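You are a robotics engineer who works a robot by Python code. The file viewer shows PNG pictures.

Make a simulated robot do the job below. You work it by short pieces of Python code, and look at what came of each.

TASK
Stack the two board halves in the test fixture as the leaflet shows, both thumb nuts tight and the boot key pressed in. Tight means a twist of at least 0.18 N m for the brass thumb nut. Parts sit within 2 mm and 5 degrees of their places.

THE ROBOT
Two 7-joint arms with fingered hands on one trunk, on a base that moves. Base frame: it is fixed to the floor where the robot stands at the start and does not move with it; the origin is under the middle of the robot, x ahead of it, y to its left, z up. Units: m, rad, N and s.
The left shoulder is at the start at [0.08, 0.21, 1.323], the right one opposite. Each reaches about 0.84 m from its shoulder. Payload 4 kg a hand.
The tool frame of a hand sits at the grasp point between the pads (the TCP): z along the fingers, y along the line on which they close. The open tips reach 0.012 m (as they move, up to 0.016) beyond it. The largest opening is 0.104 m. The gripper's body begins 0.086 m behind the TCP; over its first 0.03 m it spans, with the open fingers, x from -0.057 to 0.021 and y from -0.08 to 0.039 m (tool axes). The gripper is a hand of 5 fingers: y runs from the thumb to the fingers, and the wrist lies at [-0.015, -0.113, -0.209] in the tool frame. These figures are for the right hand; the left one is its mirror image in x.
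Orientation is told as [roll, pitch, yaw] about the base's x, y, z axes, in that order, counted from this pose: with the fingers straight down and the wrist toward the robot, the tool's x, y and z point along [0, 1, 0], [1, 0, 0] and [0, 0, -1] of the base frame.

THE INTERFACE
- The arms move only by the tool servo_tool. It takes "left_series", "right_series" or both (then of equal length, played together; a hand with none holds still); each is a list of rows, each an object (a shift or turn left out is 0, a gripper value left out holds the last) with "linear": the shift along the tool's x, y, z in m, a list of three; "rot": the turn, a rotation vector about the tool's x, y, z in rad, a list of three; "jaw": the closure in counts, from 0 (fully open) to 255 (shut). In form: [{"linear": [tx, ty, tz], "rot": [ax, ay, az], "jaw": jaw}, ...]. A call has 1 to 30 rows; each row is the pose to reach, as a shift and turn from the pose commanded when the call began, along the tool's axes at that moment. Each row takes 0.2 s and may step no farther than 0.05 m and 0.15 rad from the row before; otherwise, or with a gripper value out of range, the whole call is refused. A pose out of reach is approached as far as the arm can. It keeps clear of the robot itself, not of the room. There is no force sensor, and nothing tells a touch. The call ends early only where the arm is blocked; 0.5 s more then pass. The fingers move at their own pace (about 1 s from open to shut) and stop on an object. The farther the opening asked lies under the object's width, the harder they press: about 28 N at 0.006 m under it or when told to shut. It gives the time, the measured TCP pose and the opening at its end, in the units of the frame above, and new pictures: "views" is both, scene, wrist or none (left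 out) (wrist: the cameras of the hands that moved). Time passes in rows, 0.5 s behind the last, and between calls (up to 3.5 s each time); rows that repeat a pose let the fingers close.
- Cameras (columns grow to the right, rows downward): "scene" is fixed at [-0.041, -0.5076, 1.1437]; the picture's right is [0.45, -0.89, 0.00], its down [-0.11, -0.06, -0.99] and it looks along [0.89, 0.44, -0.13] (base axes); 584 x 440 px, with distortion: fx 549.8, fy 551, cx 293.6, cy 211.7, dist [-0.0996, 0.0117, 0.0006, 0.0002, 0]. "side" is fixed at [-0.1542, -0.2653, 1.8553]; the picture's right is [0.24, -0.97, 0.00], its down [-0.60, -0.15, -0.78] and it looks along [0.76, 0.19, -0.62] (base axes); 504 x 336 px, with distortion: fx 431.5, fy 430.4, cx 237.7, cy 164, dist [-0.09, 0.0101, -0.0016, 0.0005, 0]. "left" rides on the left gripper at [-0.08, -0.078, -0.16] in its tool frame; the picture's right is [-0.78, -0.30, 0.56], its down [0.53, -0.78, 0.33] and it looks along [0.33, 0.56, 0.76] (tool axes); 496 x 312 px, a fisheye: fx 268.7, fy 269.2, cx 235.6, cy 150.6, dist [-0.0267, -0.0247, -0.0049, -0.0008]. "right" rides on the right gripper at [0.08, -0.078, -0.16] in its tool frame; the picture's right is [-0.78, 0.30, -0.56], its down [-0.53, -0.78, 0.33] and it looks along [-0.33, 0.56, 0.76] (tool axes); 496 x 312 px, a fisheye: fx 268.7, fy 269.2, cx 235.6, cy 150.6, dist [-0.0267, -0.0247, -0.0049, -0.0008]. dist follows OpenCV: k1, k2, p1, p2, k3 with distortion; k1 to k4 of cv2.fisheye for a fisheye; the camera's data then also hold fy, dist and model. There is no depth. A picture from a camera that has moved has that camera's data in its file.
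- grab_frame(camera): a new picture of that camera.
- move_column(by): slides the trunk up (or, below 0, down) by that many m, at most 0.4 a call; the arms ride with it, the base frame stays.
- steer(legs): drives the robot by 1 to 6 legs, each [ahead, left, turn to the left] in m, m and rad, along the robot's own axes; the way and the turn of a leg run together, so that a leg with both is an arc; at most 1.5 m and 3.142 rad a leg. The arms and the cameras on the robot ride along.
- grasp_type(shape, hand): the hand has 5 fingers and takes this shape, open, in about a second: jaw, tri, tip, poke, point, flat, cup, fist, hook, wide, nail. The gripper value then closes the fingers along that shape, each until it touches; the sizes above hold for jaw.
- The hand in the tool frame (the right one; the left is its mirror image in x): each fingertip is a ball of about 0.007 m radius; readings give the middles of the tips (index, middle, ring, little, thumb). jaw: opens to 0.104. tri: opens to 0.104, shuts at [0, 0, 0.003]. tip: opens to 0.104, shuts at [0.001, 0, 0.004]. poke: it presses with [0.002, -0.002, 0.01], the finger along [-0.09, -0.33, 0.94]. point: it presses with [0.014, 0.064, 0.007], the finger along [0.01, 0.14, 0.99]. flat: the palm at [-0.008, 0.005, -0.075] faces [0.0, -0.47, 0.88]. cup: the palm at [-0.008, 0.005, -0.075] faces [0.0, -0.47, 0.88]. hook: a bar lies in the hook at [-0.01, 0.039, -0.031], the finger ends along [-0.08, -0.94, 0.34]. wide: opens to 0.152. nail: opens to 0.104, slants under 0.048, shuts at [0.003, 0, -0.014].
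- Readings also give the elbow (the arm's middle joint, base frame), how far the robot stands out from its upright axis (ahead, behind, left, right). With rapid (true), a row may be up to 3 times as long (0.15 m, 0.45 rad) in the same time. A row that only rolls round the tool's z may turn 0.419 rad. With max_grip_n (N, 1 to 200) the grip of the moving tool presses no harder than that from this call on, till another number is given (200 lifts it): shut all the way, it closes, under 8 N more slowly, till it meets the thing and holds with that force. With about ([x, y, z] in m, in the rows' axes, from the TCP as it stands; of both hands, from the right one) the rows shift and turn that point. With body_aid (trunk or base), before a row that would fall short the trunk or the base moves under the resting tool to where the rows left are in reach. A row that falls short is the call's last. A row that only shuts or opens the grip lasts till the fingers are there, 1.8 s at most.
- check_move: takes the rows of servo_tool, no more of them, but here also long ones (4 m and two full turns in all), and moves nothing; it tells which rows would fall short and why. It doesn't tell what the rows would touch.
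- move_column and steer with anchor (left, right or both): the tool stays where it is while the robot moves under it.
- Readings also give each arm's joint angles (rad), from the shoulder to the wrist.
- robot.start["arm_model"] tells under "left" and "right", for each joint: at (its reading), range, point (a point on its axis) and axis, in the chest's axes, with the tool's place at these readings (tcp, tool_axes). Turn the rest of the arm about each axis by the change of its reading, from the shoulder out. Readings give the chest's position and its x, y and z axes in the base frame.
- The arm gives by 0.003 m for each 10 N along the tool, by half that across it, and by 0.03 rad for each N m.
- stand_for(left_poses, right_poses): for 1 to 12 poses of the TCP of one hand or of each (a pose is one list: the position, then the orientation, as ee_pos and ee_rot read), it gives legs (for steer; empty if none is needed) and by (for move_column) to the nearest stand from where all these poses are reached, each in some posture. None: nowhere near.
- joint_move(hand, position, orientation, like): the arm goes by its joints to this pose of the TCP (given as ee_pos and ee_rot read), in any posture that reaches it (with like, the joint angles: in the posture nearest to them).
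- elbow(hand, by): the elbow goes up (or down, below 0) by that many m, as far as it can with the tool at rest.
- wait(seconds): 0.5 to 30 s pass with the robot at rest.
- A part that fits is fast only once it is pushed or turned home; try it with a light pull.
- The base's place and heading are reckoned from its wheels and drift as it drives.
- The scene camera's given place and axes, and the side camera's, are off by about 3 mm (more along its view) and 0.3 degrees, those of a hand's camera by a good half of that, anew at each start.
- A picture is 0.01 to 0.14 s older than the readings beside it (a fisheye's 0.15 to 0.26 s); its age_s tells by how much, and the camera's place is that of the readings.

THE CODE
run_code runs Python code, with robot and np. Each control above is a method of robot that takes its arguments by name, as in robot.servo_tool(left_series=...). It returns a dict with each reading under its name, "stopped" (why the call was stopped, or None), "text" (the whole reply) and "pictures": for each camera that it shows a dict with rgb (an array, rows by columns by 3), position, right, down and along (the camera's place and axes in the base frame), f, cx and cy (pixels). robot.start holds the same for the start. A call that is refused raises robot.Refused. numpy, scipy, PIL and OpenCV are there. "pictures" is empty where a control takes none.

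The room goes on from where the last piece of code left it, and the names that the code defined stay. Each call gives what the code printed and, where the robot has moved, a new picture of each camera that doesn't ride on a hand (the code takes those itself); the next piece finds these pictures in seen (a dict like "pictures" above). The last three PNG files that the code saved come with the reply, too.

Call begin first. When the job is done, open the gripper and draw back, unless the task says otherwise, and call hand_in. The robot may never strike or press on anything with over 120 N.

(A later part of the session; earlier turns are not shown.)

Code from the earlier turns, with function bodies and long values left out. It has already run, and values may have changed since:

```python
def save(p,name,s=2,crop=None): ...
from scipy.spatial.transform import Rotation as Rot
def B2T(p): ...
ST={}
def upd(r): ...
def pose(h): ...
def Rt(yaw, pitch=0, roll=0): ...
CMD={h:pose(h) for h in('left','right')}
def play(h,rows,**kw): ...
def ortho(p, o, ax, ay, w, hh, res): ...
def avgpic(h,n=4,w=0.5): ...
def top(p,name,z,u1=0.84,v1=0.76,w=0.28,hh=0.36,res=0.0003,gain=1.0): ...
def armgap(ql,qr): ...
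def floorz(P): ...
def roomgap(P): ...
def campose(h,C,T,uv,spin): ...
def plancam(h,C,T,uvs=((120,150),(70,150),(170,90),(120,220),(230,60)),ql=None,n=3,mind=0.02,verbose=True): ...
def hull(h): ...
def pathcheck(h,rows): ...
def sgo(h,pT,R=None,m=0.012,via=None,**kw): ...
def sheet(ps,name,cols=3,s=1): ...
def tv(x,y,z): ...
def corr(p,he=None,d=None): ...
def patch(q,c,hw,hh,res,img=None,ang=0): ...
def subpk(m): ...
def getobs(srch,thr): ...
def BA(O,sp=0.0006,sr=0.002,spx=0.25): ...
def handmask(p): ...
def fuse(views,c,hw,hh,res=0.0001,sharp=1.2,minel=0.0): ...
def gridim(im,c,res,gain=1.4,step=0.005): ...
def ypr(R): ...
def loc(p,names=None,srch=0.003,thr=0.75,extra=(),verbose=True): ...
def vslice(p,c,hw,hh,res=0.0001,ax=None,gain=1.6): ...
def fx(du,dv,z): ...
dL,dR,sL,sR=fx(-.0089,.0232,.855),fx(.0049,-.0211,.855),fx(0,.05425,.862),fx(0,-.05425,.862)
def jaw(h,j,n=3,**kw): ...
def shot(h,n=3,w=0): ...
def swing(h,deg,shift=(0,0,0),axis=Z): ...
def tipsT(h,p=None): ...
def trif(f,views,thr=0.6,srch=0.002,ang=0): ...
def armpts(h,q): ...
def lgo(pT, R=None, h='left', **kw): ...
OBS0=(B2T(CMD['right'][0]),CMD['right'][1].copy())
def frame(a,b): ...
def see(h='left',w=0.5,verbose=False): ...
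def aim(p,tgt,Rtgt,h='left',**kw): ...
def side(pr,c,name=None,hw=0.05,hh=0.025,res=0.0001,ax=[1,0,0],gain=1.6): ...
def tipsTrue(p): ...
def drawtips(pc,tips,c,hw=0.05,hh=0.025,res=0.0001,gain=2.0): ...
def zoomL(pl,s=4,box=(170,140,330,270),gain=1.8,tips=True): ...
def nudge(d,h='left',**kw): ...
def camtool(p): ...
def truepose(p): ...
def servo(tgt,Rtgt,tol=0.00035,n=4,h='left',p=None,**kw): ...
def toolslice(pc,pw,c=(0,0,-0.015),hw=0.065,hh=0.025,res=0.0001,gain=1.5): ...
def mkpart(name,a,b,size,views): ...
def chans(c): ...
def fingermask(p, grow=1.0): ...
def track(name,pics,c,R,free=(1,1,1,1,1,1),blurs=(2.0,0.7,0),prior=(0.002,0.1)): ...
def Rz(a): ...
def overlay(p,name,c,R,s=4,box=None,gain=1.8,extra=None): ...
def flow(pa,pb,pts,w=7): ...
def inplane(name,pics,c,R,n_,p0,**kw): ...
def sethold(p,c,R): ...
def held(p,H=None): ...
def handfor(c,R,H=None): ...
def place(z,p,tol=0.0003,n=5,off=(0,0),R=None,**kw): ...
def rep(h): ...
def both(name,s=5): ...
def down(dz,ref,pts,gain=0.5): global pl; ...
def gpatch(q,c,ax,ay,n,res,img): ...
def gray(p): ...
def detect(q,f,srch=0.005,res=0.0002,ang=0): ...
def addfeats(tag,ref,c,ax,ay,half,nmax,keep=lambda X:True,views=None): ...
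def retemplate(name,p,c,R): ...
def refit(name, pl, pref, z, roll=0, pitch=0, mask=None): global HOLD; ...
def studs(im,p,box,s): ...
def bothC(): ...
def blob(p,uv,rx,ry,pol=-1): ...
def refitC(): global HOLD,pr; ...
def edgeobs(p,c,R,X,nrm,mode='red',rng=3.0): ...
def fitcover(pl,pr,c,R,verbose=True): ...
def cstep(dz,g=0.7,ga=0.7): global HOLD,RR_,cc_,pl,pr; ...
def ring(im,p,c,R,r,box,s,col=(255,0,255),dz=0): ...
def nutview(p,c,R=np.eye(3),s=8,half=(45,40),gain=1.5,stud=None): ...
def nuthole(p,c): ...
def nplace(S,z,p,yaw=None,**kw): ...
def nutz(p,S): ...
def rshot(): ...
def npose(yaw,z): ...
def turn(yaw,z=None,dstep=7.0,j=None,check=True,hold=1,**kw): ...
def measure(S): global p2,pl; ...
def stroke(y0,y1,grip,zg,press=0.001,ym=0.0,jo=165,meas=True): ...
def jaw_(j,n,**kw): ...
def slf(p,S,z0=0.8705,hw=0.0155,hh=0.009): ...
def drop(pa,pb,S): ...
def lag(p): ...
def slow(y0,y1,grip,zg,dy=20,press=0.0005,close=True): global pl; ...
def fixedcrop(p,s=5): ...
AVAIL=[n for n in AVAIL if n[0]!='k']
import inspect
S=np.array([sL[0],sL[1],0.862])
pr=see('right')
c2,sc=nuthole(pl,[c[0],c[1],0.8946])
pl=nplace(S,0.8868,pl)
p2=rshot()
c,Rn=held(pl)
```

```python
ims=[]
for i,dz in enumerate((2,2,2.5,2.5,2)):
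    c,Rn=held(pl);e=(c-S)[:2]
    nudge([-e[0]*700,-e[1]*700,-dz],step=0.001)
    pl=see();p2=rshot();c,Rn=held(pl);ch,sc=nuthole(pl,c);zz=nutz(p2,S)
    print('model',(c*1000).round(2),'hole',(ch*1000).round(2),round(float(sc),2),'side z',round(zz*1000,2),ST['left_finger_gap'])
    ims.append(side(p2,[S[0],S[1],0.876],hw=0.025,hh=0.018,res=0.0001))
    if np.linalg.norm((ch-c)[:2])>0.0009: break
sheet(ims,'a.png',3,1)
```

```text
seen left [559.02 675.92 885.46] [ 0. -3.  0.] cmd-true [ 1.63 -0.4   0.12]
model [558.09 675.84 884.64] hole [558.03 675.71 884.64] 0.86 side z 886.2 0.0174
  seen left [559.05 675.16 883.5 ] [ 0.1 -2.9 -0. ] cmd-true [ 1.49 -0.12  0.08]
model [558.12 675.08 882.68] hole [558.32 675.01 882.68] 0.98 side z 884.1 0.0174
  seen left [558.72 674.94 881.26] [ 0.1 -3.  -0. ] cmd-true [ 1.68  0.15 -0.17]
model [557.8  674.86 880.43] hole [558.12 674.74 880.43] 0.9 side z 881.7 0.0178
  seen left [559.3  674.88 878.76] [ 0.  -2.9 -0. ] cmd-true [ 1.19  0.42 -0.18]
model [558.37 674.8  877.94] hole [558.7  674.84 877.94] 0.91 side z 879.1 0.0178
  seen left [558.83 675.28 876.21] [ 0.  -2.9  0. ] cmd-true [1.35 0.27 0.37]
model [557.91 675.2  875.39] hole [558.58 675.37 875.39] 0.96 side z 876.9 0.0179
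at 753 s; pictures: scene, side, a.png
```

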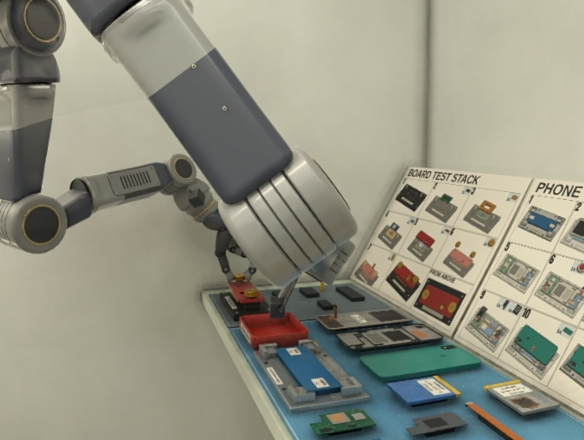

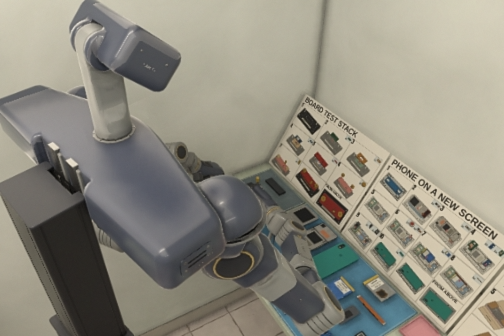

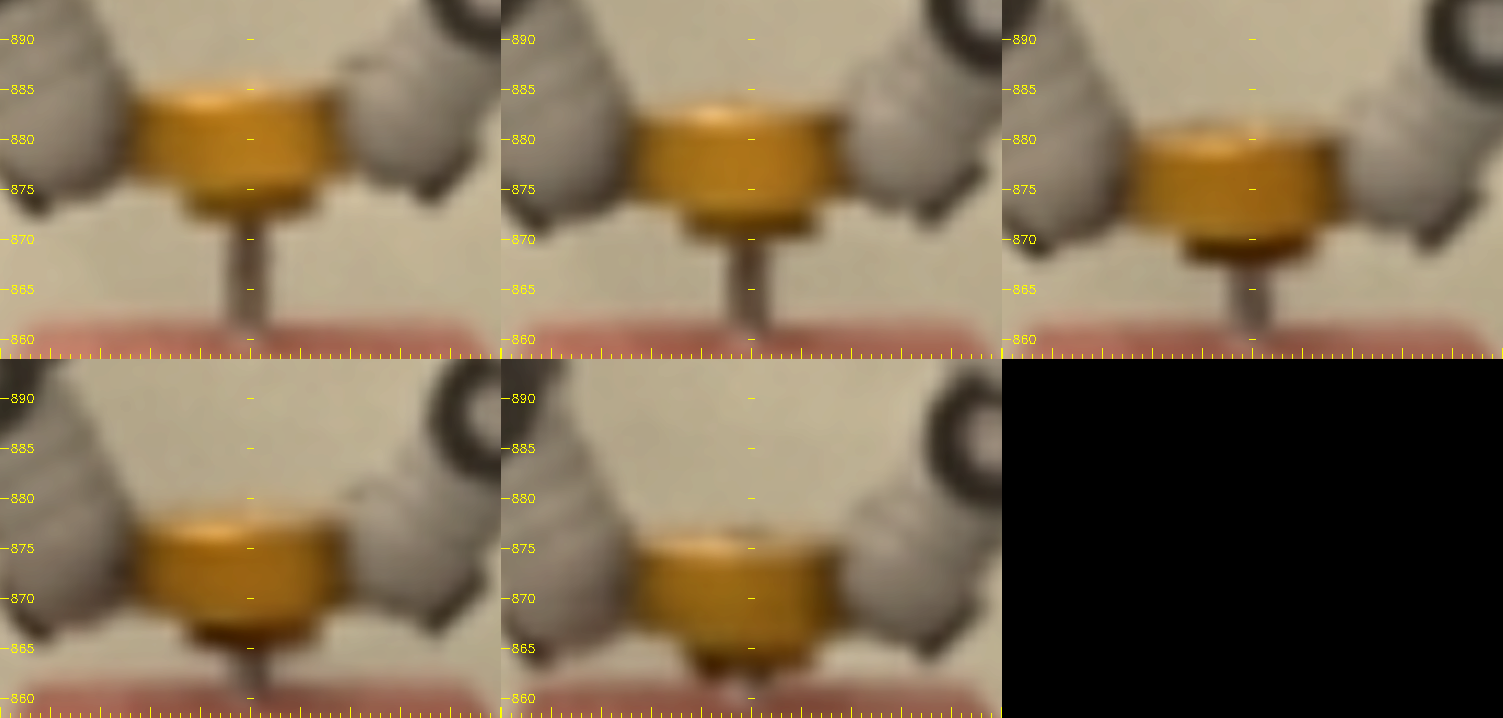

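```python
t,R=truepose(pl);cm=B2T(CMD['left'][0]);off=cm-t
NS=dict(S=S,off=off,yaw=0,R0=CMD['left'][1].copy(),arm=cm-S-off);print(NS)
sgo('right',OBS0[0]+[0,-0.09,0],OBS0[1],m=-0.005,via=[(OBS0[0]+[0.0,-0.04,0.005],OBS0[1])])
pr=see('right')
for y1 in (-30,-20,-10,60,75,85,95,105):
    rows=[[*npose(y,0.876),None] for y in np.linspace(0,y1,int(abs(y1)/7)+2)]
    g,ga,ag,em,q=pathcheck('left',rows);print(y1,g.round(3),ga.round(3),round(ag,3),round(em,4),np.round(q,2))
```

```text
{'S': array([0.5579, 0.6751, 0.862 ]), 'off': array([0.0013, 0.0003, 0.0004]), 'yaw': 0, 'R0': array([[ 0.7178,  0.6954,  0.0345],
       [ 0.6963, -0.7169, -0.0344],
       [ 0.0008,  0.0487, -0.9988]]), 'arm': array([0.0009, 0.0001, 0.0142])}
  seen right [625.35 444.26 949.86] [134.7 -25.1 -65.7] cmd-true [ 2.23  0.51 -1.56]
-30 [ 0.187 -0.029 -0.02 ] [ 0.404 -0.03   0.252] 0.154 0.0001 [ 0.56  0.27 -0.16  1.41  0.69 -1.41 -1.21]
-20 [ 0.19  -0.011 -0.02 ] [ 0.414 -0.011  0.252] 0.154 0.0001 [ 0.55  0.2  -0.15  1.49  0.62 -1.31 -1.04]
-10 [ 0.196  0.009 -0.02 ] [0.421 0.009 0.252] 0.154 0.0001 [ 0.52  0.14 -0.15  1.56  0.53 -1.21 -0.86]
60 [ 0.2    0.004 -0.02 ] [0.382 0.03  0.162] 0.085 0.0001 [ 0.24  0.09 -0.35  1.61 -0.52 -1.26  0.95]
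75 [ 0.2    0.004 -0.02 ] [0.357 0.03  0.142] 0.085 0.0001 [ 0.17  0.18 -0.36  1.52 -0.59 -1.46  1.24]
85 [ 0.2    0.004 -0.02 ] [0.339 0.03  0.142] 0.081 0.0001 [ 0.12  0.25 -0.36  1.44 -0.6  -1.58  1.42]
95 [ 0.2    0.004 -0.02 ] [0.321 0.03  0.142] 0.072 0.0001 [ 0.07  0.32 -0.34  1.36 -0.59 -1.7   1.58]
105 [ 0.2    0.004 -0.02 ] [0.302 0.03  0.132] 0.069 0.0001 [ 0.03  0.39 -0.3   1.27 -0.57 -1.79  1.73]
at 754 s; pictures: scene, side
```

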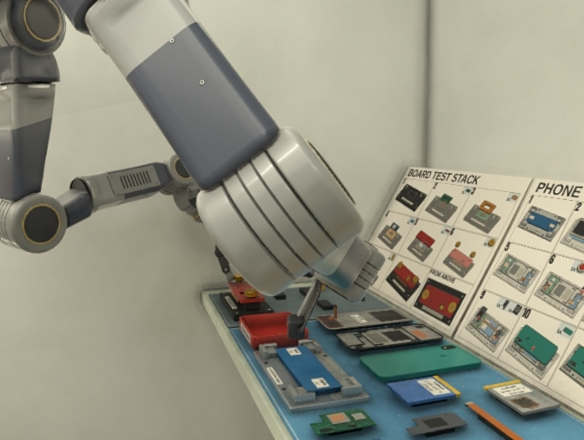

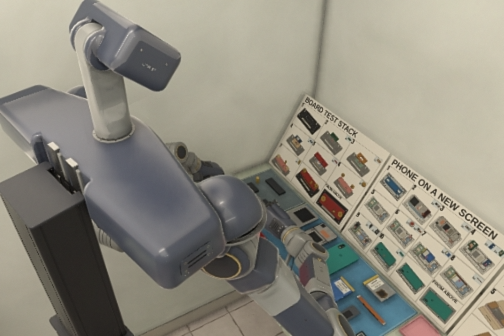

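```python
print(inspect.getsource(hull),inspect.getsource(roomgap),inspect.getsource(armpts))
print([np.round(j['range'],2).tolist() for j in robot.start['arm_model']['left']['joints']] if 'joints' in robot.start['arm_model']['left'] else robot.start['arm_model']['left'])
H=hull('left')
for y in range(-10,101,10):
    p_,R_=npose(y,0.876);P=B2T(p_+H[:,:3]@R_.T);k=np.argmax(P[:,1]+H[:,3]);print(y,H[k],P[k].round(3),(P[k,1]+H[k,3]).round(3))
```

```text
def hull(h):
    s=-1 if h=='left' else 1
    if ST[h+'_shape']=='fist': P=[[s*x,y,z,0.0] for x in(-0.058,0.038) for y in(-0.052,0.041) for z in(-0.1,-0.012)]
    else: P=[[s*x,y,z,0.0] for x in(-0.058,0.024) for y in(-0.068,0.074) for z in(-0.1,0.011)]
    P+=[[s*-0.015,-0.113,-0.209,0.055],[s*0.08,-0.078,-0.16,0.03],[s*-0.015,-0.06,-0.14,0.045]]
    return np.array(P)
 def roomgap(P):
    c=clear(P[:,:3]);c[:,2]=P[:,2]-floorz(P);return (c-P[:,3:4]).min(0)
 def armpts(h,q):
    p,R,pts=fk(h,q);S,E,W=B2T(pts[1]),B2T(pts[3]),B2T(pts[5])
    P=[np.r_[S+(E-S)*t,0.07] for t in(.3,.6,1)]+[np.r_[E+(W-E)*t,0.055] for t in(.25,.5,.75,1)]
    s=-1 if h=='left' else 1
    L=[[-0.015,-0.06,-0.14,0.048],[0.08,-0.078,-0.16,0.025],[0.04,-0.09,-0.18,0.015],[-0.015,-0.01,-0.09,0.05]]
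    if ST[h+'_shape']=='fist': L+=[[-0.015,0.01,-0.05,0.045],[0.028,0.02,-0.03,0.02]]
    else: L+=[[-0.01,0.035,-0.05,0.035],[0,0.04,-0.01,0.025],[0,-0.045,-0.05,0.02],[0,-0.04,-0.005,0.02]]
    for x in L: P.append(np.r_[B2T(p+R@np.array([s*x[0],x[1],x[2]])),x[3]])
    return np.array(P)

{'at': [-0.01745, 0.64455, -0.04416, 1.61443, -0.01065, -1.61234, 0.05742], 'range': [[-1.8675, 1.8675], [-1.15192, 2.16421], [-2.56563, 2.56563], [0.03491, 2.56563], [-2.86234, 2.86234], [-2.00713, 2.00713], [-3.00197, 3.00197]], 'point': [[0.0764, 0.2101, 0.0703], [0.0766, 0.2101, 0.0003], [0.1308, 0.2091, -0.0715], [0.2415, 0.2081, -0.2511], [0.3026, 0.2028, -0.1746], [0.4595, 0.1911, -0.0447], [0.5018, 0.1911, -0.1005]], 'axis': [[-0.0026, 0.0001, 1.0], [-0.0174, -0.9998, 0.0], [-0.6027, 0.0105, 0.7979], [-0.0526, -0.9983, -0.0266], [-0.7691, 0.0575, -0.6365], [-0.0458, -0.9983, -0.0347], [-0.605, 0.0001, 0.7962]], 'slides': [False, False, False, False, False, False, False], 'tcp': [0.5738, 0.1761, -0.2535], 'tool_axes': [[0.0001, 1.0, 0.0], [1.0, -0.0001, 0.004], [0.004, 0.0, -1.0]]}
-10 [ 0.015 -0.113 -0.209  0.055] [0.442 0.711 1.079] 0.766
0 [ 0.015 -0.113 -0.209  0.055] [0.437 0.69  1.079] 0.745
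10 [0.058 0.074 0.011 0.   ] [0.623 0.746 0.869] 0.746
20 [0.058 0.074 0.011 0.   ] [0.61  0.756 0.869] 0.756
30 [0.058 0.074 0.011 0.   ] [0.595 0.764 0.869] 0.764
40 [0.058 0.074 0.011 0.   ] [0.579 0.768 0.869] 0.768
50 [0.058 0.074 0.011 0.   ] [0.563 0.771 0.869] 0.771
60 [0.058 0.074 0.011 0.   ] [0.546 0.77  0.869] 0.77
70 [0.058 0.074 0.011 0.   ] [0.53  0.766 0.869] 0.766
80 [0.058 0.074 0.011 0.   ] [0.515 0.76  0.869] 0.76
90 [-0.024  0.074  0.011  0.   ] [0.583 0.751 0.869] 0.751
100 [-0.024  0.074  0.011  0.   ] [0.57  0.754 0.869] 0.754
at 754 s; pictures: none, as the robot has not moved
```

```python
VERB=False
LOG=[]
for i in range(3):
    stroke(95,-5,6,0.8755,meas=True)
jaw_(165,2);turn(0,0.8755);measure(S)
print([drop(LOG[0][3],l[3],S) for l in LOG])
sheet([side(l[3],[S[0],S[1],0.872],hw=0.025,hh=0.018,res=0.0001) for l in LOG],'a.png',2,1)
```

```text
seen left [558.3  674.41 874.99] [-0.  -2.9 -0. ] cmd-true [1.88 1.13 0.51]
  nut top: side 878.70  hand cam 876.35 (0.94)
stroke gap 0.0179 0.0178 tips [[-9.3, 15.6, 3.8], [8.6, 14.4, 3.4], [-1.9, -17.6, 3.3]] rot err [0.13 0.03 0.  ] elbow [0.19 0.53 1.02]
  seen left [559.13 675.05 876.21] [ 0.1 -3.  -0.1] cmd-true [ 1.05  0.5  -0.71]
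  nut top: side 878.50  hand cam 876.16 (0.93)
stroke gap 0.0146 0.0147 tips [[-8.5, 13.8, 4.8], [8.7, 13.1, 5.3], [-1.3, -19.3, 3.7]] rot err [ 0.16 -0.2   0.06] elbow [0.19 0.53 1.02]
  seen left [558.66 675.11 875.08] [ 0.  -2.6  0.1] cmd-true [1.52 0.43 0.42]
  nut top: side 878.40  hand cam 876.13 (0.95)
stroke gap 0.0149 0.0166 tips [[-8.9, 13.8, 5.2], [9.0, 13.4, 3.2], [0.0, -20.8, 3.3]] rot err [-0.09 -0.47  0.05] elbow [0.19 0.53 1.02]
  seen left [558.9  675.15 875.9 ] [ 0.  -2.7  0.1] cmd-true [ 1.29  0.4  -0.4 ]
  nut top: side 878.30  hand cam 875.68 (0.93)
[np.float64(-0.0), np.float64(0.17), np.float64(0.52), np.float64(0.48)]
at 792 s; pictures: scene, side, a.png
```

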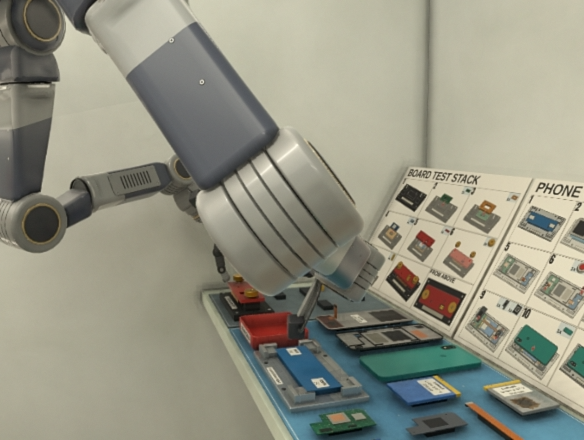

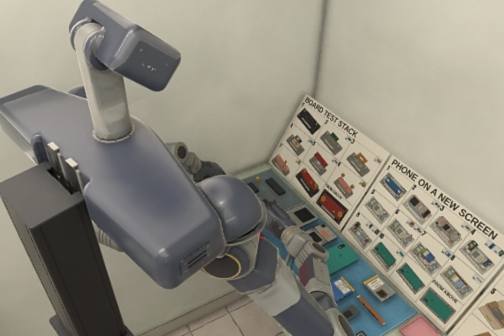

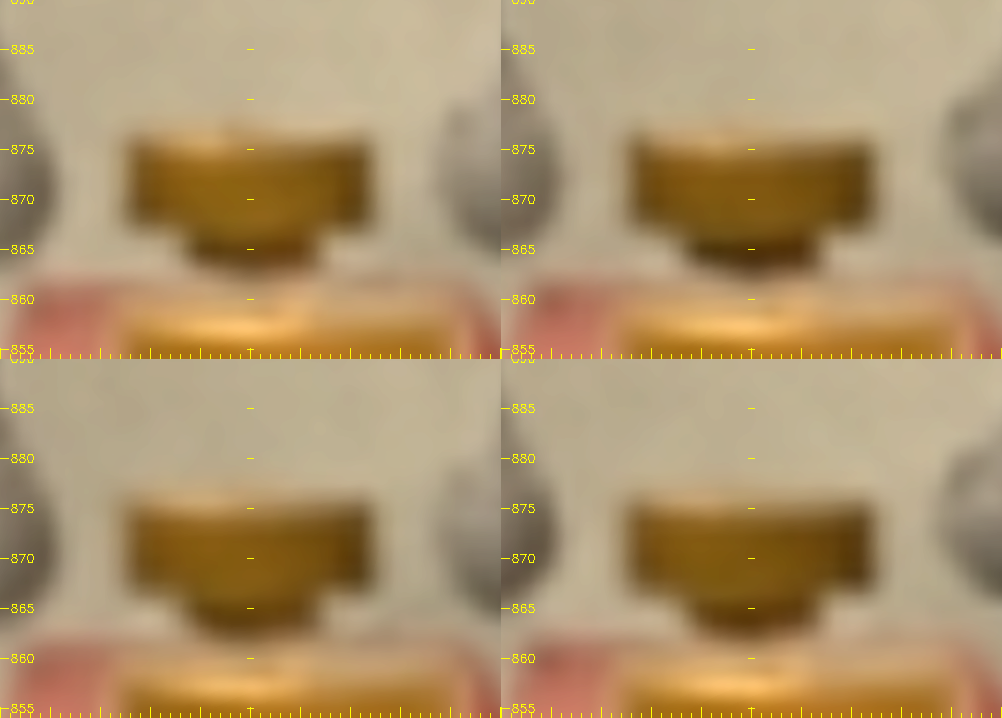

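```python
NS['arm']=np.array([0.0004,0.0001,0])
for i in range(6):
    stroke(95,-5,6,0.8752-0.00015*i,meas=(i in(2,4)))
jaw_(165,2);turn(0,0.8748);measure(S)
print([drop(LOG[0][3],l[3],S) for l in LOG])
sheet([side(l[3],[S[0],S[1],0.872],hw=0.025,hh=0.018,res=0.0001) for l in (LOG[0],LOG[-1])],'a.png',2,1)
```

```text
stroke gap 0.0171 0.0169 tips [[-8.5, 14.9, 4.2], [8.7, 14.4, 4.2], [0.4, -17.1, 2.9]] rot err [ 0.09 -0.43  0.06] elbow [0.19 0.53 1.02]
stroke gap 0.0166 0.0151 tips [[-9.9, 15.0, 4.9], [9.5, 14.0, 4.2], [-0.1, -18.4, 3.1]] rot err [-0.   -0.13  0.05] elbow [0.19 0.53 1.02]
  seen left [557.84 676.3  874.24] [ 0.1 -2.8  0. ] cmd-true [ 1.84 -0.79  0.66]
  nut top: side 877.60  hand cam 874.88 (0.84)
stroke gap 0.0168 0.0169 tips [[-9.2, 15.0, 3.7], [8.9, 13.7, 4.2], [1.2, -18.3, 3.0]] rot err [ 0.15 -0.37 -0.34] elbow [0.19 0.53 1.02]
stroke gap 0.018 0.0174 tips [[-8.7, 13.4, 3.4], [9.0, 15.0, 4.0], [0.7, -18.5, 2.9]] rot err [-0.13 -0.29  0.05] elbow [0.19 0.53 1.02]
  seen left [557.73 676.35 874.11] [ 0.  -2.7  0.1] cmd-true [ 1.95 -0.83  0.49]
  nut top: side 877.30  hand cam 875.34 (0.87)
stroke gap 0.0191 0.0185 tips [[-8.9, 16.3, 3.8], [8.8, 14.2, 3.4], [-0.1, -17.8, 1.9]] rot err [-0.13 -0.23 -0.13] elbow [0.19 0.53 1.02]
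stroke gap 0.015 0.0144 tips [[-8.2, 14.9, 4.9], [8.9, 13.4, 3.8], [1.3, -18.2, 2.8]] rot err [-0.08 -0.41  0.05] elbow [0.19 0.53 1.02]
  seen left [558.76 676.05 873.85] [ 0.1 -2.9  0. ] cmd-true [ 0.92 -0.53  0.95]
  nut top: side 876.90  hand cam 875.17 (0.92)
[np.float64(-0.0), np.float64(0.17), np.float64(0.52), np.float64(0.48), np.float64(1.25), np.float64(1.52), np.float64(1.91)]
at 856 s; pictures: scene, side, a.png
```

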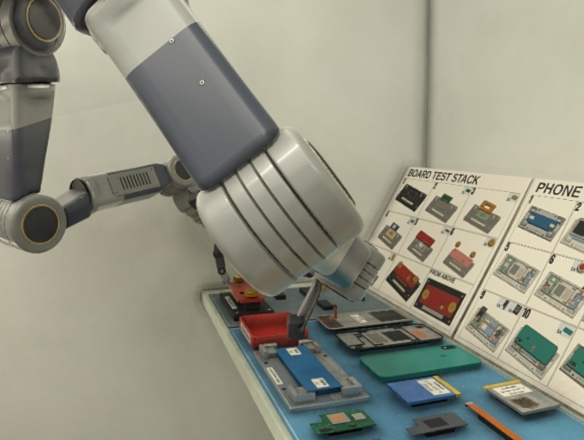

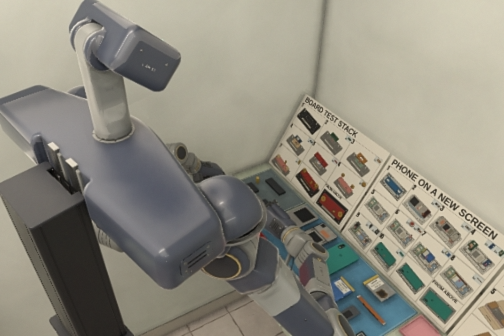

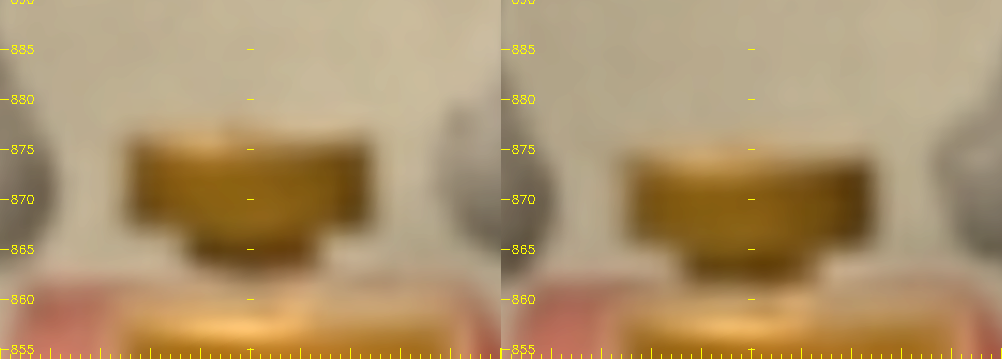

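```python
for i in range(5):
    stroke(95,-5,6,0.8745-0.0001*i,press=0.0007,meas=(i in(2,4)))
jaw_(165,2);turn(0,0.8742);measure(S)
print([drop(LOG[0][3],l[3],S) for l in LOG])
sheet([side(l[3],[S[0],S[1],0.872],hw=0.025,hh=0.018,res=0.0001) for l in (LOG[0],LOG[-1])],'a.png',2,1)
```

```text
stroke gap 0.0192 0.0173 tips [[-9.5, 14.2, 5.2], [8.8, 12.8, 4.2], [1.0, -19.3, 2.1]] rot err [-0.15 -0.58  0.22] elbow [0.19 0.53 1.02]
stroke gap 0.0199 0.0179 tips [[-9.2, 15.7, 3.4], [9.0, 12.6, 5.6], [0.0, -17.5, 2.1]] rot err [-0.03 -0.42 -0.06] elbow [0.19 0.53 1.02]
  seen left [558.12 676.05 873.29] [ 0.1 -2.8  0.1] cmd-true [ 1.56 -0.54  1.01]
  nut top: side 876.40  hand cam 874.99 (0.55)
stroke gap 0.0205 0.0188 tips [[-9.2, 14.8, 3.8], [9.1, 15.2, 4.1], [0.9, -19.1, 2.2]] rot err [-0.31 -0.39 -0.31] elbow [0.19 0.53 1.02]
stroke gap 0.0098 0.0098 tips [[-10.5, 14.9, 4.4], [7.6, 14.2, 3.7], [6.1, -15.3, 3.6]] rot err [ 0.23 -0.09  0.24] elbow [0.19 0.53 1.02]
  seen left [558.07 676.08 873.11] [ 0.2 -3.  -0. ] cmd-true [ 1.61 -0.56  0.99]
  nut top: side 876.20  hand cam 874.98 (0.40)
stroke gap 0.0131 0.0131 tips [[-9.6, 16.1, 3.8], [8.7, 13.1, 4.0], [6.1, -16.1, 3.3]] rot err [ 0.04 -0.31 -0.06] elbow [0.19 0.53 1.02]
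  seen left [558.54 675.79 873.16] [ 0.2 -2.8 -0. ] cmd-true [ 1.14 -0.28  1.04]
  nut top: side 876.10  hand cam 875.05 (0.33)
[np.float64(-0.0), np.float64(0.17), np.float64(0.52), np.float64(0.48), np.float64(1.25), np.float64(1.52), np.float64(1.91), np.float64(2.4), np.float64(2.86), np.float64(3.06)]
at 910 s; pictures: scene, side, a.png
```

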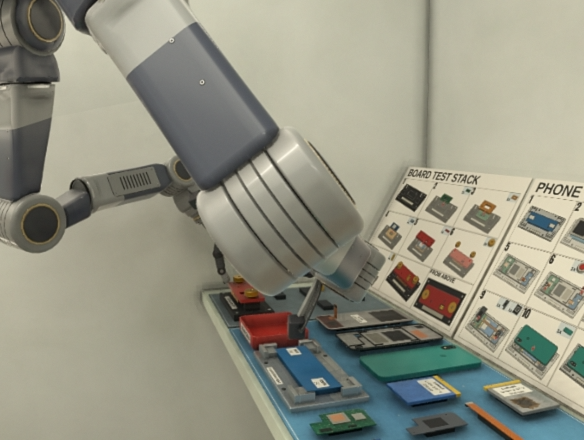

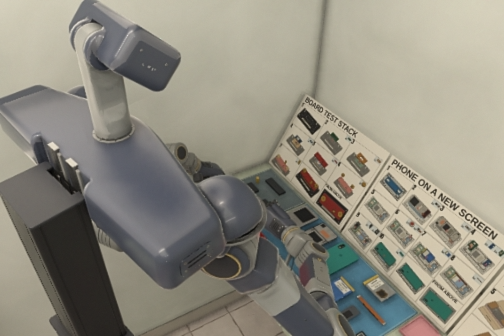

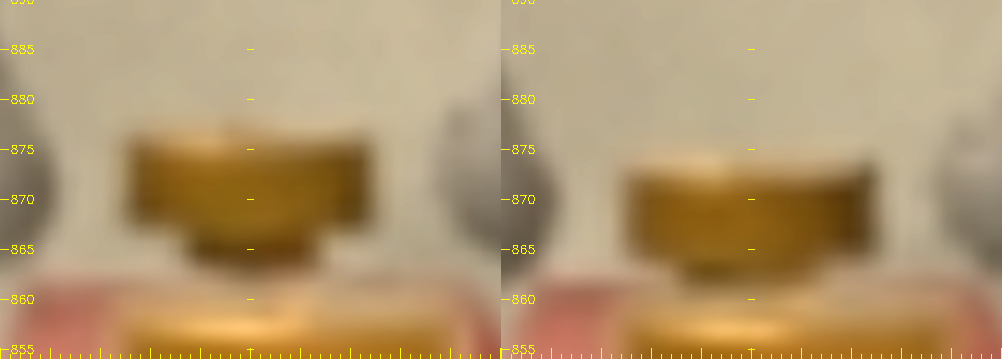

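```python
def slow(y0,y1,grip,zg,dy=20,press=0.0005,close=True):
    global pl
    if close:
        jaw_(165,2);turn(y0,zg,dstep=8)
        pl=shot('left',2,0.5);loc(pl,AVAIL,verbose=False,srch=0.004);print('open: true-S',((truepose(pl)[0]-NS['S'])*1000).round(2),'lag',lag(pl).round(2))
        jaw_(255,1,max_grip_n=grip)
    out=[]
    for y in np.arange(y0,y1-0.1,-dy):
        if y!=y0: turn(y,zg-press,dstep=5,check=False)
        pl=shot('left',2,0.5);loc(pl,AVAIL,verbose=False,srch=0.004);t=np.array(ST['left_fingertips'])*1000
        print(y,'true-S',((truepose(pl)[0]-NS['S'])*1000).round(1),'lag',lag(pl).round(2),'read',np.degrees(B2T(Rot.from_matrix(pose('left')[1]@CMD['left'][1].T).as_rotvec()))[2].round(2),'gap',ST['left_finger_gap'],'tips',t[[0,1,4]].round(1).tolist());out.append(pl)
    return out
SQ2=slow(90,-5,6,0.8738,dy=19,press=0)
sheet([zoomL(p,3,tips=False) for p in SQ2],'a.png',3,1)
```

```text
open: true-S [-1.11  1.35 12.66] lag [-0.14  0.07  0.33]
90.0 true-S [-0.6  0.4 12.3] lag [-0.11  0.09  0.31] read 0.16 gap 0.0173 tips [[-8.5, 14.1, 3.7], [9.2, 14.3, 3.5], [0.0, -18.7, 3.5]]
71.0 true-S [-0.9  1.4 11.2] lag [-0.33  0.06  0.1 ] read 0.02 gap 0.0161 tips [[-9.3, 14.4, 4.4], [9.2, 14.3, 3.5], [-0.8, -18.8, 3.2]]
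52.0 true-S [-0.3  1.2 11.3] lag [-0.18  0.08  0.05] read 0.06 gap 0.0166 tips [[-9.3, 14.4, 4.4], [9.2, 14.3, 3.5], [-0.3, -18.8, 2.7]]
33.0 true-S [ 0.   1.3 11.2] lag [-0.02  0.11  0.41] read 0.5 gap 0.0165 tips [[-9.3, 14.4, 4.4], [9.2, 14.3, 3.5], [-0.3, -18.8, 2.7]]
14.0 true-S [ 0.7  1.  11.3] lag [-0.27  0.16  0.04] read 0.07 gap 0.0163 tips [[-9.3, 14.4, 4.4], [9.2, 14.3, 3.5], [0.2, -18.8, 2.6]]
-5.0 true-S [ 0.4  0.8 11.3] lag [-0.1  -0.    0.09] read 0.04 gap 0.0172 tips [[-9.3, 14.4, 4.4], [8.4, 15.4, 4.3], [-0.1, -18.3, 2.7]]
at 924 s; pictures: scene, side, a.png
```

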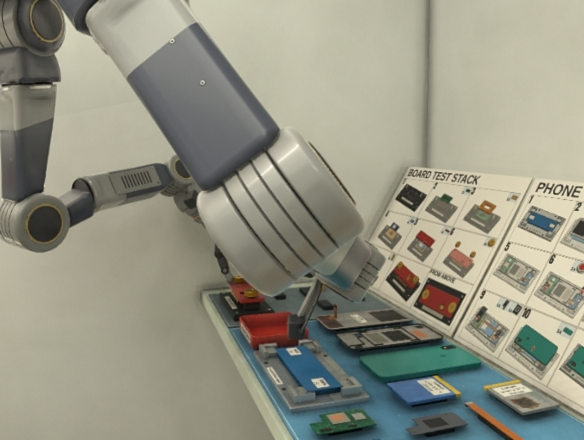

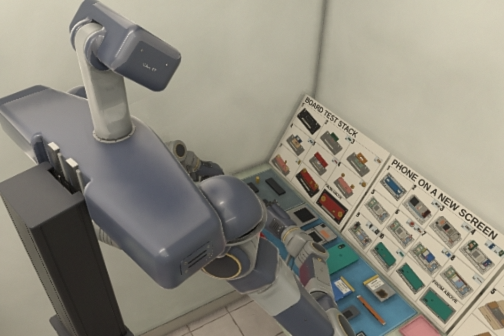

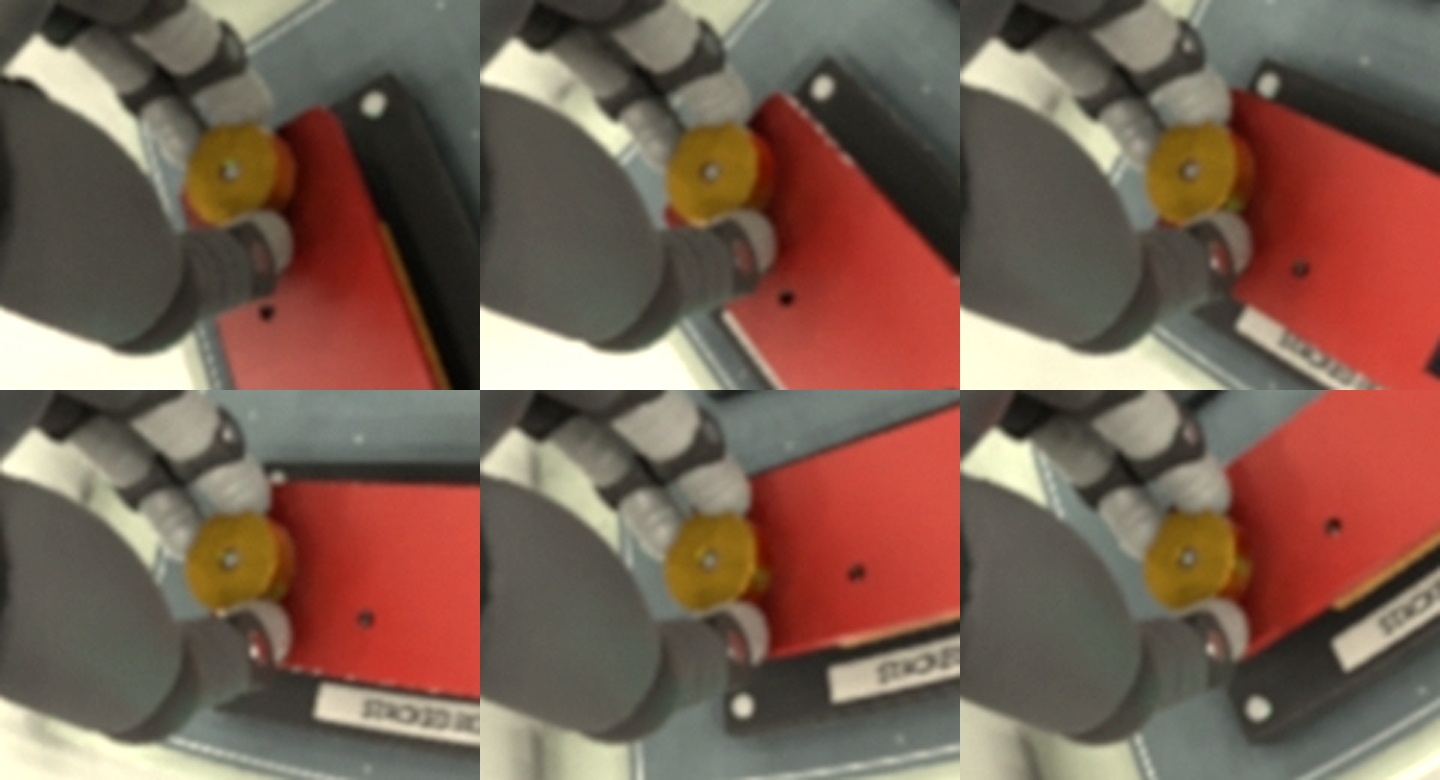

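```python
NS['off']=NS['off']+[0.0001,-0.0007,0]
SQ2=slow(90,-5,6,0.8736,dy=19,press=0)
jaw_(165,2);turn(0,0.8738);measure(S)
print([drop(LOG[0][3],l[3],S) for l in LOG])
sheet([side(l[3],[S[0],S[1],0.872],hw=0.025,hh=0.018,res=0.0001) for l in (LOG[0],LOG[-1])],'a.png',2,1)
```

```text
open: true-S [-13.57   2.63   8.79] lag [ 0.14  1.5  -0.39]
90.0 true-S [-6.1  0.7 11.3] lag [0.04 0.61 0.4 ] read 0.42 gap 0.0021 tips [[-8.8, 16.9, 4.1], [8.7, 5.2, 4.0], [8.8, -9.7, 3.4]]
71.0 true-S [-6.8  3.3 11. ] lag [0.17 0.71 0.58] read 0.57 gap 0.0011 tips [[-9.0, 17.1, 3.7], [8.0, 3.7, 4.3], [7.0, -9.4, 2.8]]
52.0 true-S [-5.8  5.2 10.9] lag [0.05 0.52 0.93] read 1.12 gap 0.0008 tips [[-9.0, 17.1, 3.7], [8.4, 3.6, 4.2], [5.6, -9.8, 3.1]]
33.0 true-S [-4.   6.7 11. ] lag [0.37 0.39 0.67] read 0.75 gap 0.0011 tips [[-9.0, 17.1, 3.7], [8.2, 1.6, 3.3], [5.6, -9.8, 3.1]]
14.0 true-S [-2.4  7.6 11.3] lag [0.14 0.03 0.99] read 0.99 gap 0.0002 tips [[-8.8, 18.2, 5.4], [7.3, 2.8, 3.9], [6.0, -9.6, 2.6]]
-5.0 true-S [-0.5  7.6 10.7] lag [0.22 0.05 0.76] read 0.75 gap 0.0018 tips [[-8.8, 18.2, 5.4], [9.0, 1.9, 3.2], [6.9, -8.4, 3.6]]
  seen left [557.39 675.74 873.05] [ 0.  -2.8  0.2] cmd-true [ 2.39 -0.93  0.75]
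  nut top: side 875.40  hand cam 875.12 (0.32)
[np.float64(-0.0), np.float64(0.17), np.float64(0.52), np.float64(0.48), np.float64(1.25), np.float64(1.52), np.float64(1.91), np.float64(2.4), np.float64(2.86), np.float64(3.06), np.float64(3.43)]
at 942 s; pictures: scene, side, a.png
```

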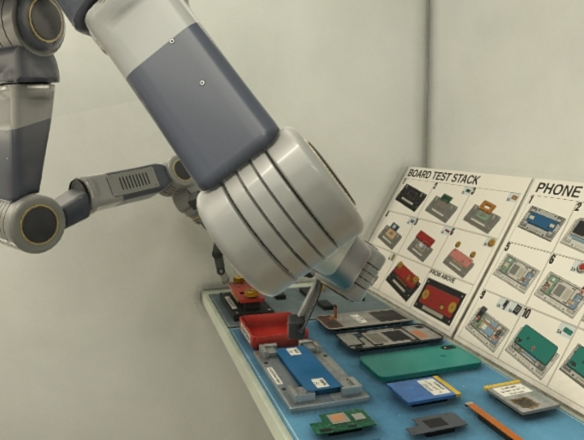

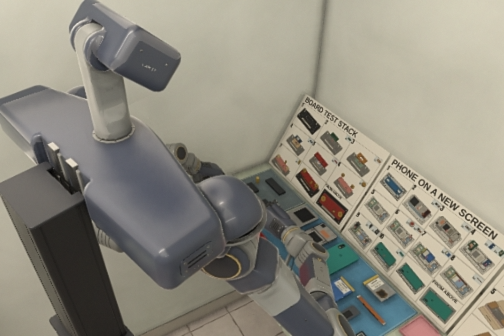

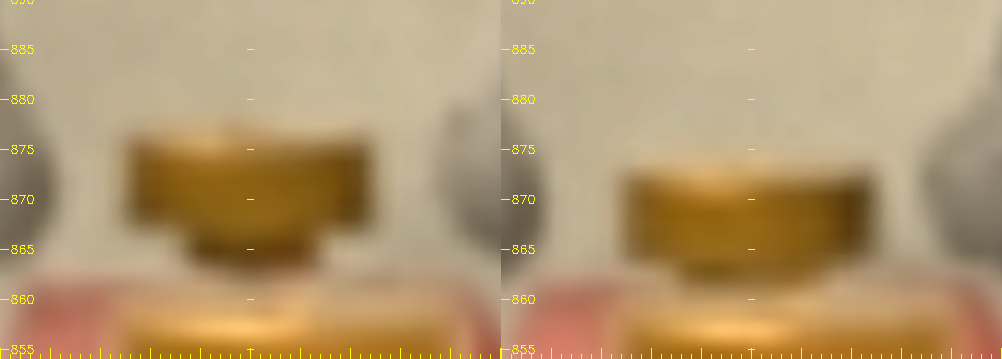

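```python
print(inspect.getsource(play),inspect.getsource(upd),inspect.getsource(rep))
sheet([zoomL(p,3,tips=False) for p in SQ2],'a.png',3,1)
pl=see();save(pl,'b.png',2)
print(B2T(pose('left')[0]),B2T(CMD['left'][0]),ST['left_joint angles'])
```

```text
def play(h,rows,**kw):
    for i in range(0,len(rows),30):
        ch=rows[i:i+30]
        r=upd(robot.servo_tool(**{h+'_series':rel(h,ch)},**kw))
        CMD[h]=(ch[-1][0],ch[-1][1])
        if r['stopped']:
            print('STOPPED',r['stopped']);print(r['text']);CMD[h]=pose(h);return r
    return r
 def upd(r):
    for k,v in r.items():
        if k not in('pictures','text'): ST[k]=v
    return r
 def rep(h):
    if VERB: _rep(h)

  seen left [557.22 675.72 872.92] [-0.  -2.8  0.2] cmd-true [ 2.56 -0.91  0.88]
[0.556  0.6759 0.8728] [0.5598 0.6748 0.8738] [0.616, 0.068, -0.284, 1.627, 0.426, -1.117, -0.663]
at 943 s; pictures: scene, side, a.png, b.png
```

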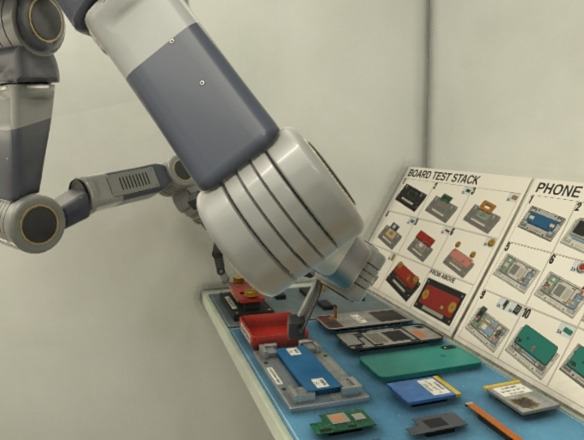

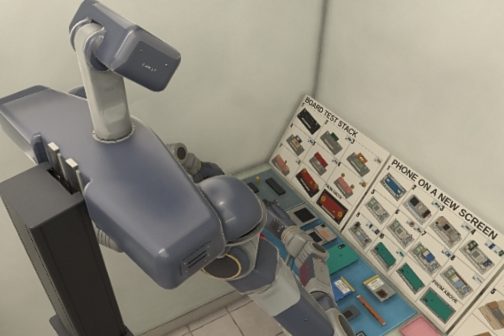

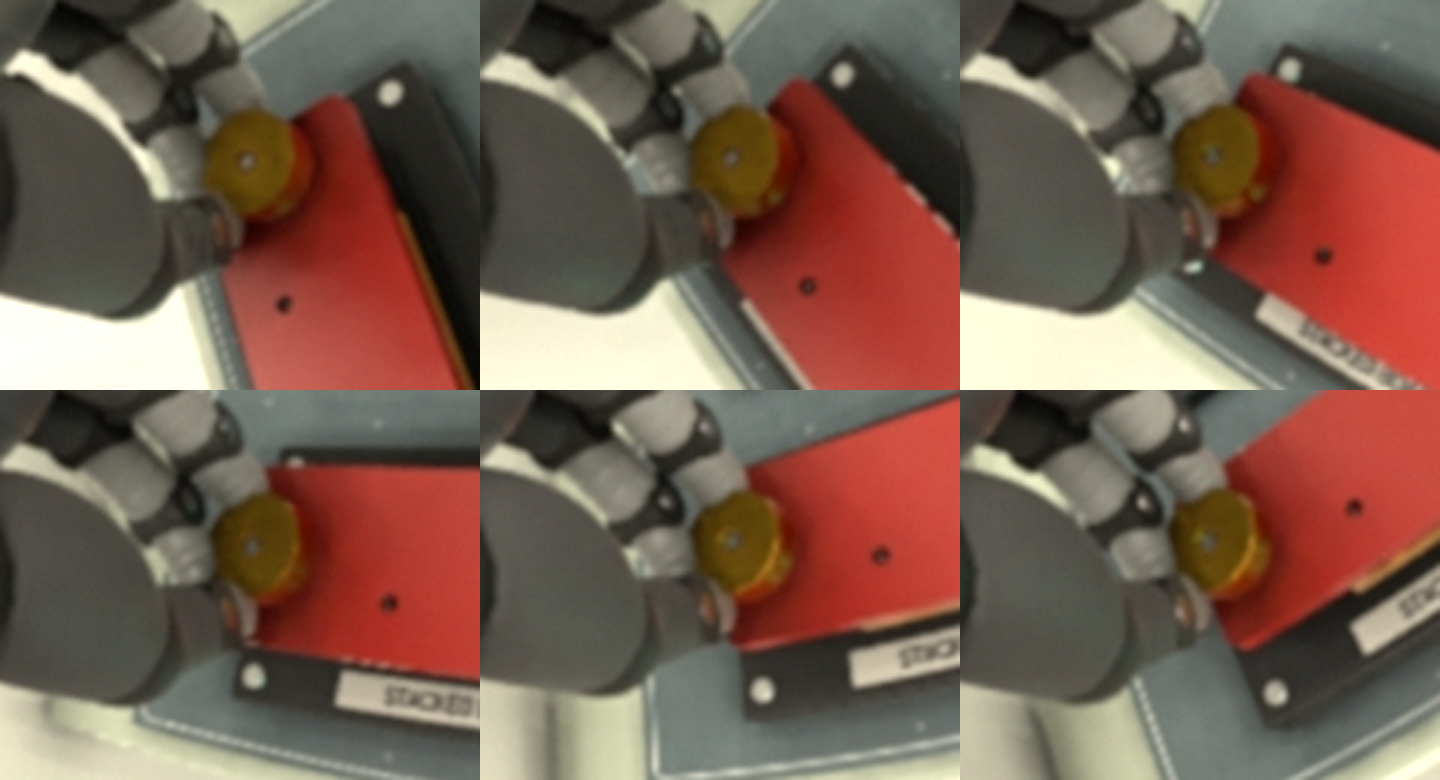

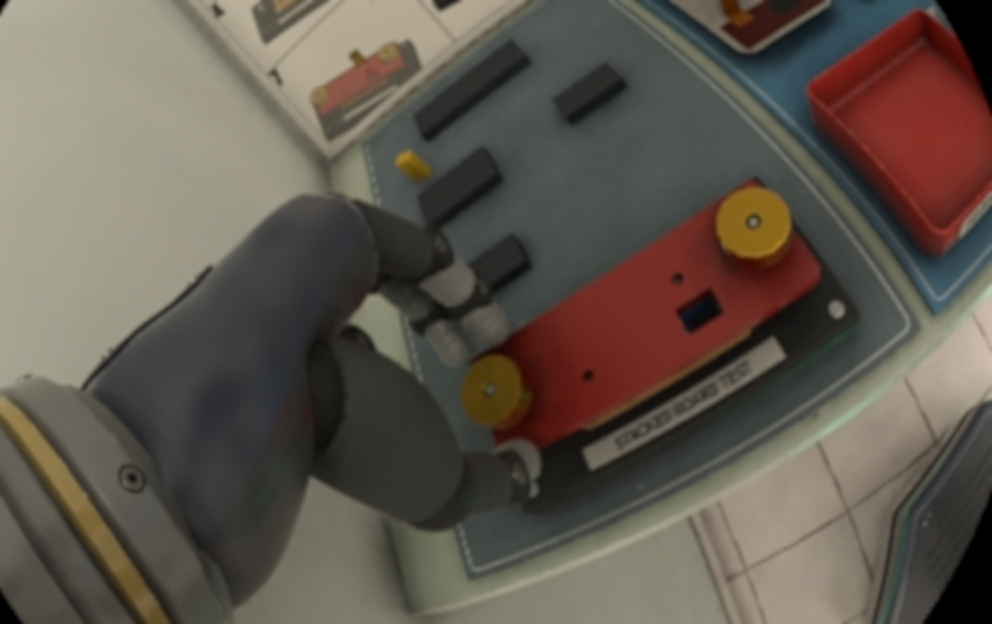

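```python
nudge([0,0,6],step=0.003)
pl=servo(np.array([S[0]+0.0006,S[1],0.879]),Rt(0,-1.0),tol=0.0004)
t,R=truepose(pl);cm=B2T(CMD['left'][0]);off=cm-t;print(off)
NS=dict(S=S,off=off,yaw=0,R0=CMD['left'][1].copy(),arm=np.array([0.0006,0,0]))
def slow(y0,y1,grip,zg,dy=20,press=0.0,close=True):
    global pl
    if close:
        jaw_(165,2);turn(NS['yaw'],zg+0.005);turn(y0,zg+0.005,dstep=8);turn(y0,zg)
        pl=shot('left',2,0.5);loc(pl,AVAIL,verbose=False,srch=0.004);e=truepose(pl)[0]-NS['S'];print('open: true-S',(e*1000).round(2),'lag',lag(pl).round(2))
        if np.linalg.norm(e[:2])>0.0025: print('off centre');return []
        jaw_(255,1,max_grip_n=grip)
    out=[]
    for y in np.arange(y0,y1-0.1,-dy):
        if y!=y0: turn(y,zg-press,dstep=5,check=False)
        pl=shot('left',2,0.5);loc(pl,AVAIL,verbose=False,srch=0.004);t=np.array(ST['left_fingertips'])*1000
        print(y,'true-S',((truepose(pl)[0]-NS['S'])*1000).round(1),'lag',lag(pl).round(2),'read',np.degrees(B2T(Rot.from_matrix(pose('left')[1]@CMD['left'][1].T).as_rotvec()))[2].round(2),'gap',ST['left_finger_gap'],'tips',t[[0,1,4]].round(1).tolist());out.append(pl)
    return out
SQ2=slow(85,-5,14,0.8730+off[2],dy=10)
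sheet([zoomL(p,3,tips=False) for p in SQ2],'a.png',4,1)
```

```text
seen left [557.58 675.39 878.47] [ 0.  -2.8  0.2] cmd-true [ 2.2  -0.58  1.33]
  seen left [558.52 675.89 879.1 ] [ 0.  -1.1 -0.3] cmd-true [ 2.2  -1.31  1.23]
  seen left [558.66 674.62 879.13] [ 0.1 -1.2 -0.1] cmd-true [ 2.08 -0.79  1.1 ]
  seen left [558.59 675.17 879.62] [ 0.1 -0.6 -0. ] cmd-true [ 2.02 -0.81  0.48]
  seen left [558.31 675.35 878.09] [ 0.1 -1.2  0.3] cmd-true [ 2.23 -1.01  1.39]
[ 0.0022 -0.001   0.0014]
open: true-S [-0.38  0.14 11.3 ] lag [-0.04  0.07  0.02]
85.0 true-S [-0.2  0.3 11.3] lag [-0.04  0.05 -0.  ] read 0.02 gap 0.0173 tips [[-7.9, 15.8, 4.2], [9.1, 13.7, 4.4], [0.8, -16.7, 3.3]]
75.0 true-S [-1.   0.8 11.2] lag [-0.32 -0.1   0.24] read 0.17 gap 0.0163 tips [[-8.7, 15.2, 4.2], [8.7, 13.7, 4.1], [-2.1, -17.3, 2.9]]
65.0 true-S [-0.4  0.7 11.3] lag [0.1  0.24 0.03] read 0.09 gap 0.0167 tips [[-8.7, 15.2, 4.2], [8.4, 13.1, 3.9], [-1.3, -17.3, 2.9]]
55.0 true-S [-0.1  0.8 11.2] lag [-0.05  0.05  0.29] read 0.29 gap 0.0162 tips [[-8.7, 15.2, 4.2], [8.4, 13.1, 3.9], [0.0, -16.9, 3.2]]
45.0 true-S [-0.2  0.5 11.2] lag [-0.12 -0.24  0.4 ] read 0.48 gap 0.0168 tips [[-8.7, 15.2, 4.2], [8.4, 13.1, 3.9], [-1.5, -17.1, 2.7]]
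35.0 true-S [ 0.5  0.8 10.8] lag [-0.13 -0.    0.1 ] read 0.06 gap 0.0175 tips [[-9.6, 14.7, 2.9], [8.4, 13.1, 3.9], [-0.3, -17.5, 3.2]]
25.0 true-S [ 1.3 -0.8 11.4] lag [-0.1  -0.03  0.18] read 0.32 gap 0.0178 tips [[-7.7, 14.0, 3.2], [8.2, 14.9, 3.9], [-0.3, -17.5, 3.2]]
15.0 true-S [ 1.2 -0.8 11.5] lag [-0.28 -0.25  0.39] read 0.46 gap 0.018 tips [[-7.7, 14.0, 3.2], [8.8, 15.2, 3.8], [-1.0, -17.2, 2.7]]
5.0 true-S [ 0.9 -1.1 11.7] lag [-0.32 -0.15  0.66] read 0.6 gap 0.018 tips [[-7.7, 14.0, 3.2], [8.8, 14.1, 3.7], [-1.6, -16.8, 3.4]]
-5.0 true-S [ 0.7 -1.1 11.5] lag [ 0.07 -0.29  0.29] read 0.3 gap 0.018 tips [[-7.9, 14.5, 3.7], [8.8, 14.1, 3.7], [-3.1, -17.4, 3.3]]
at 968 s; pictures: scene, side, a.png
```

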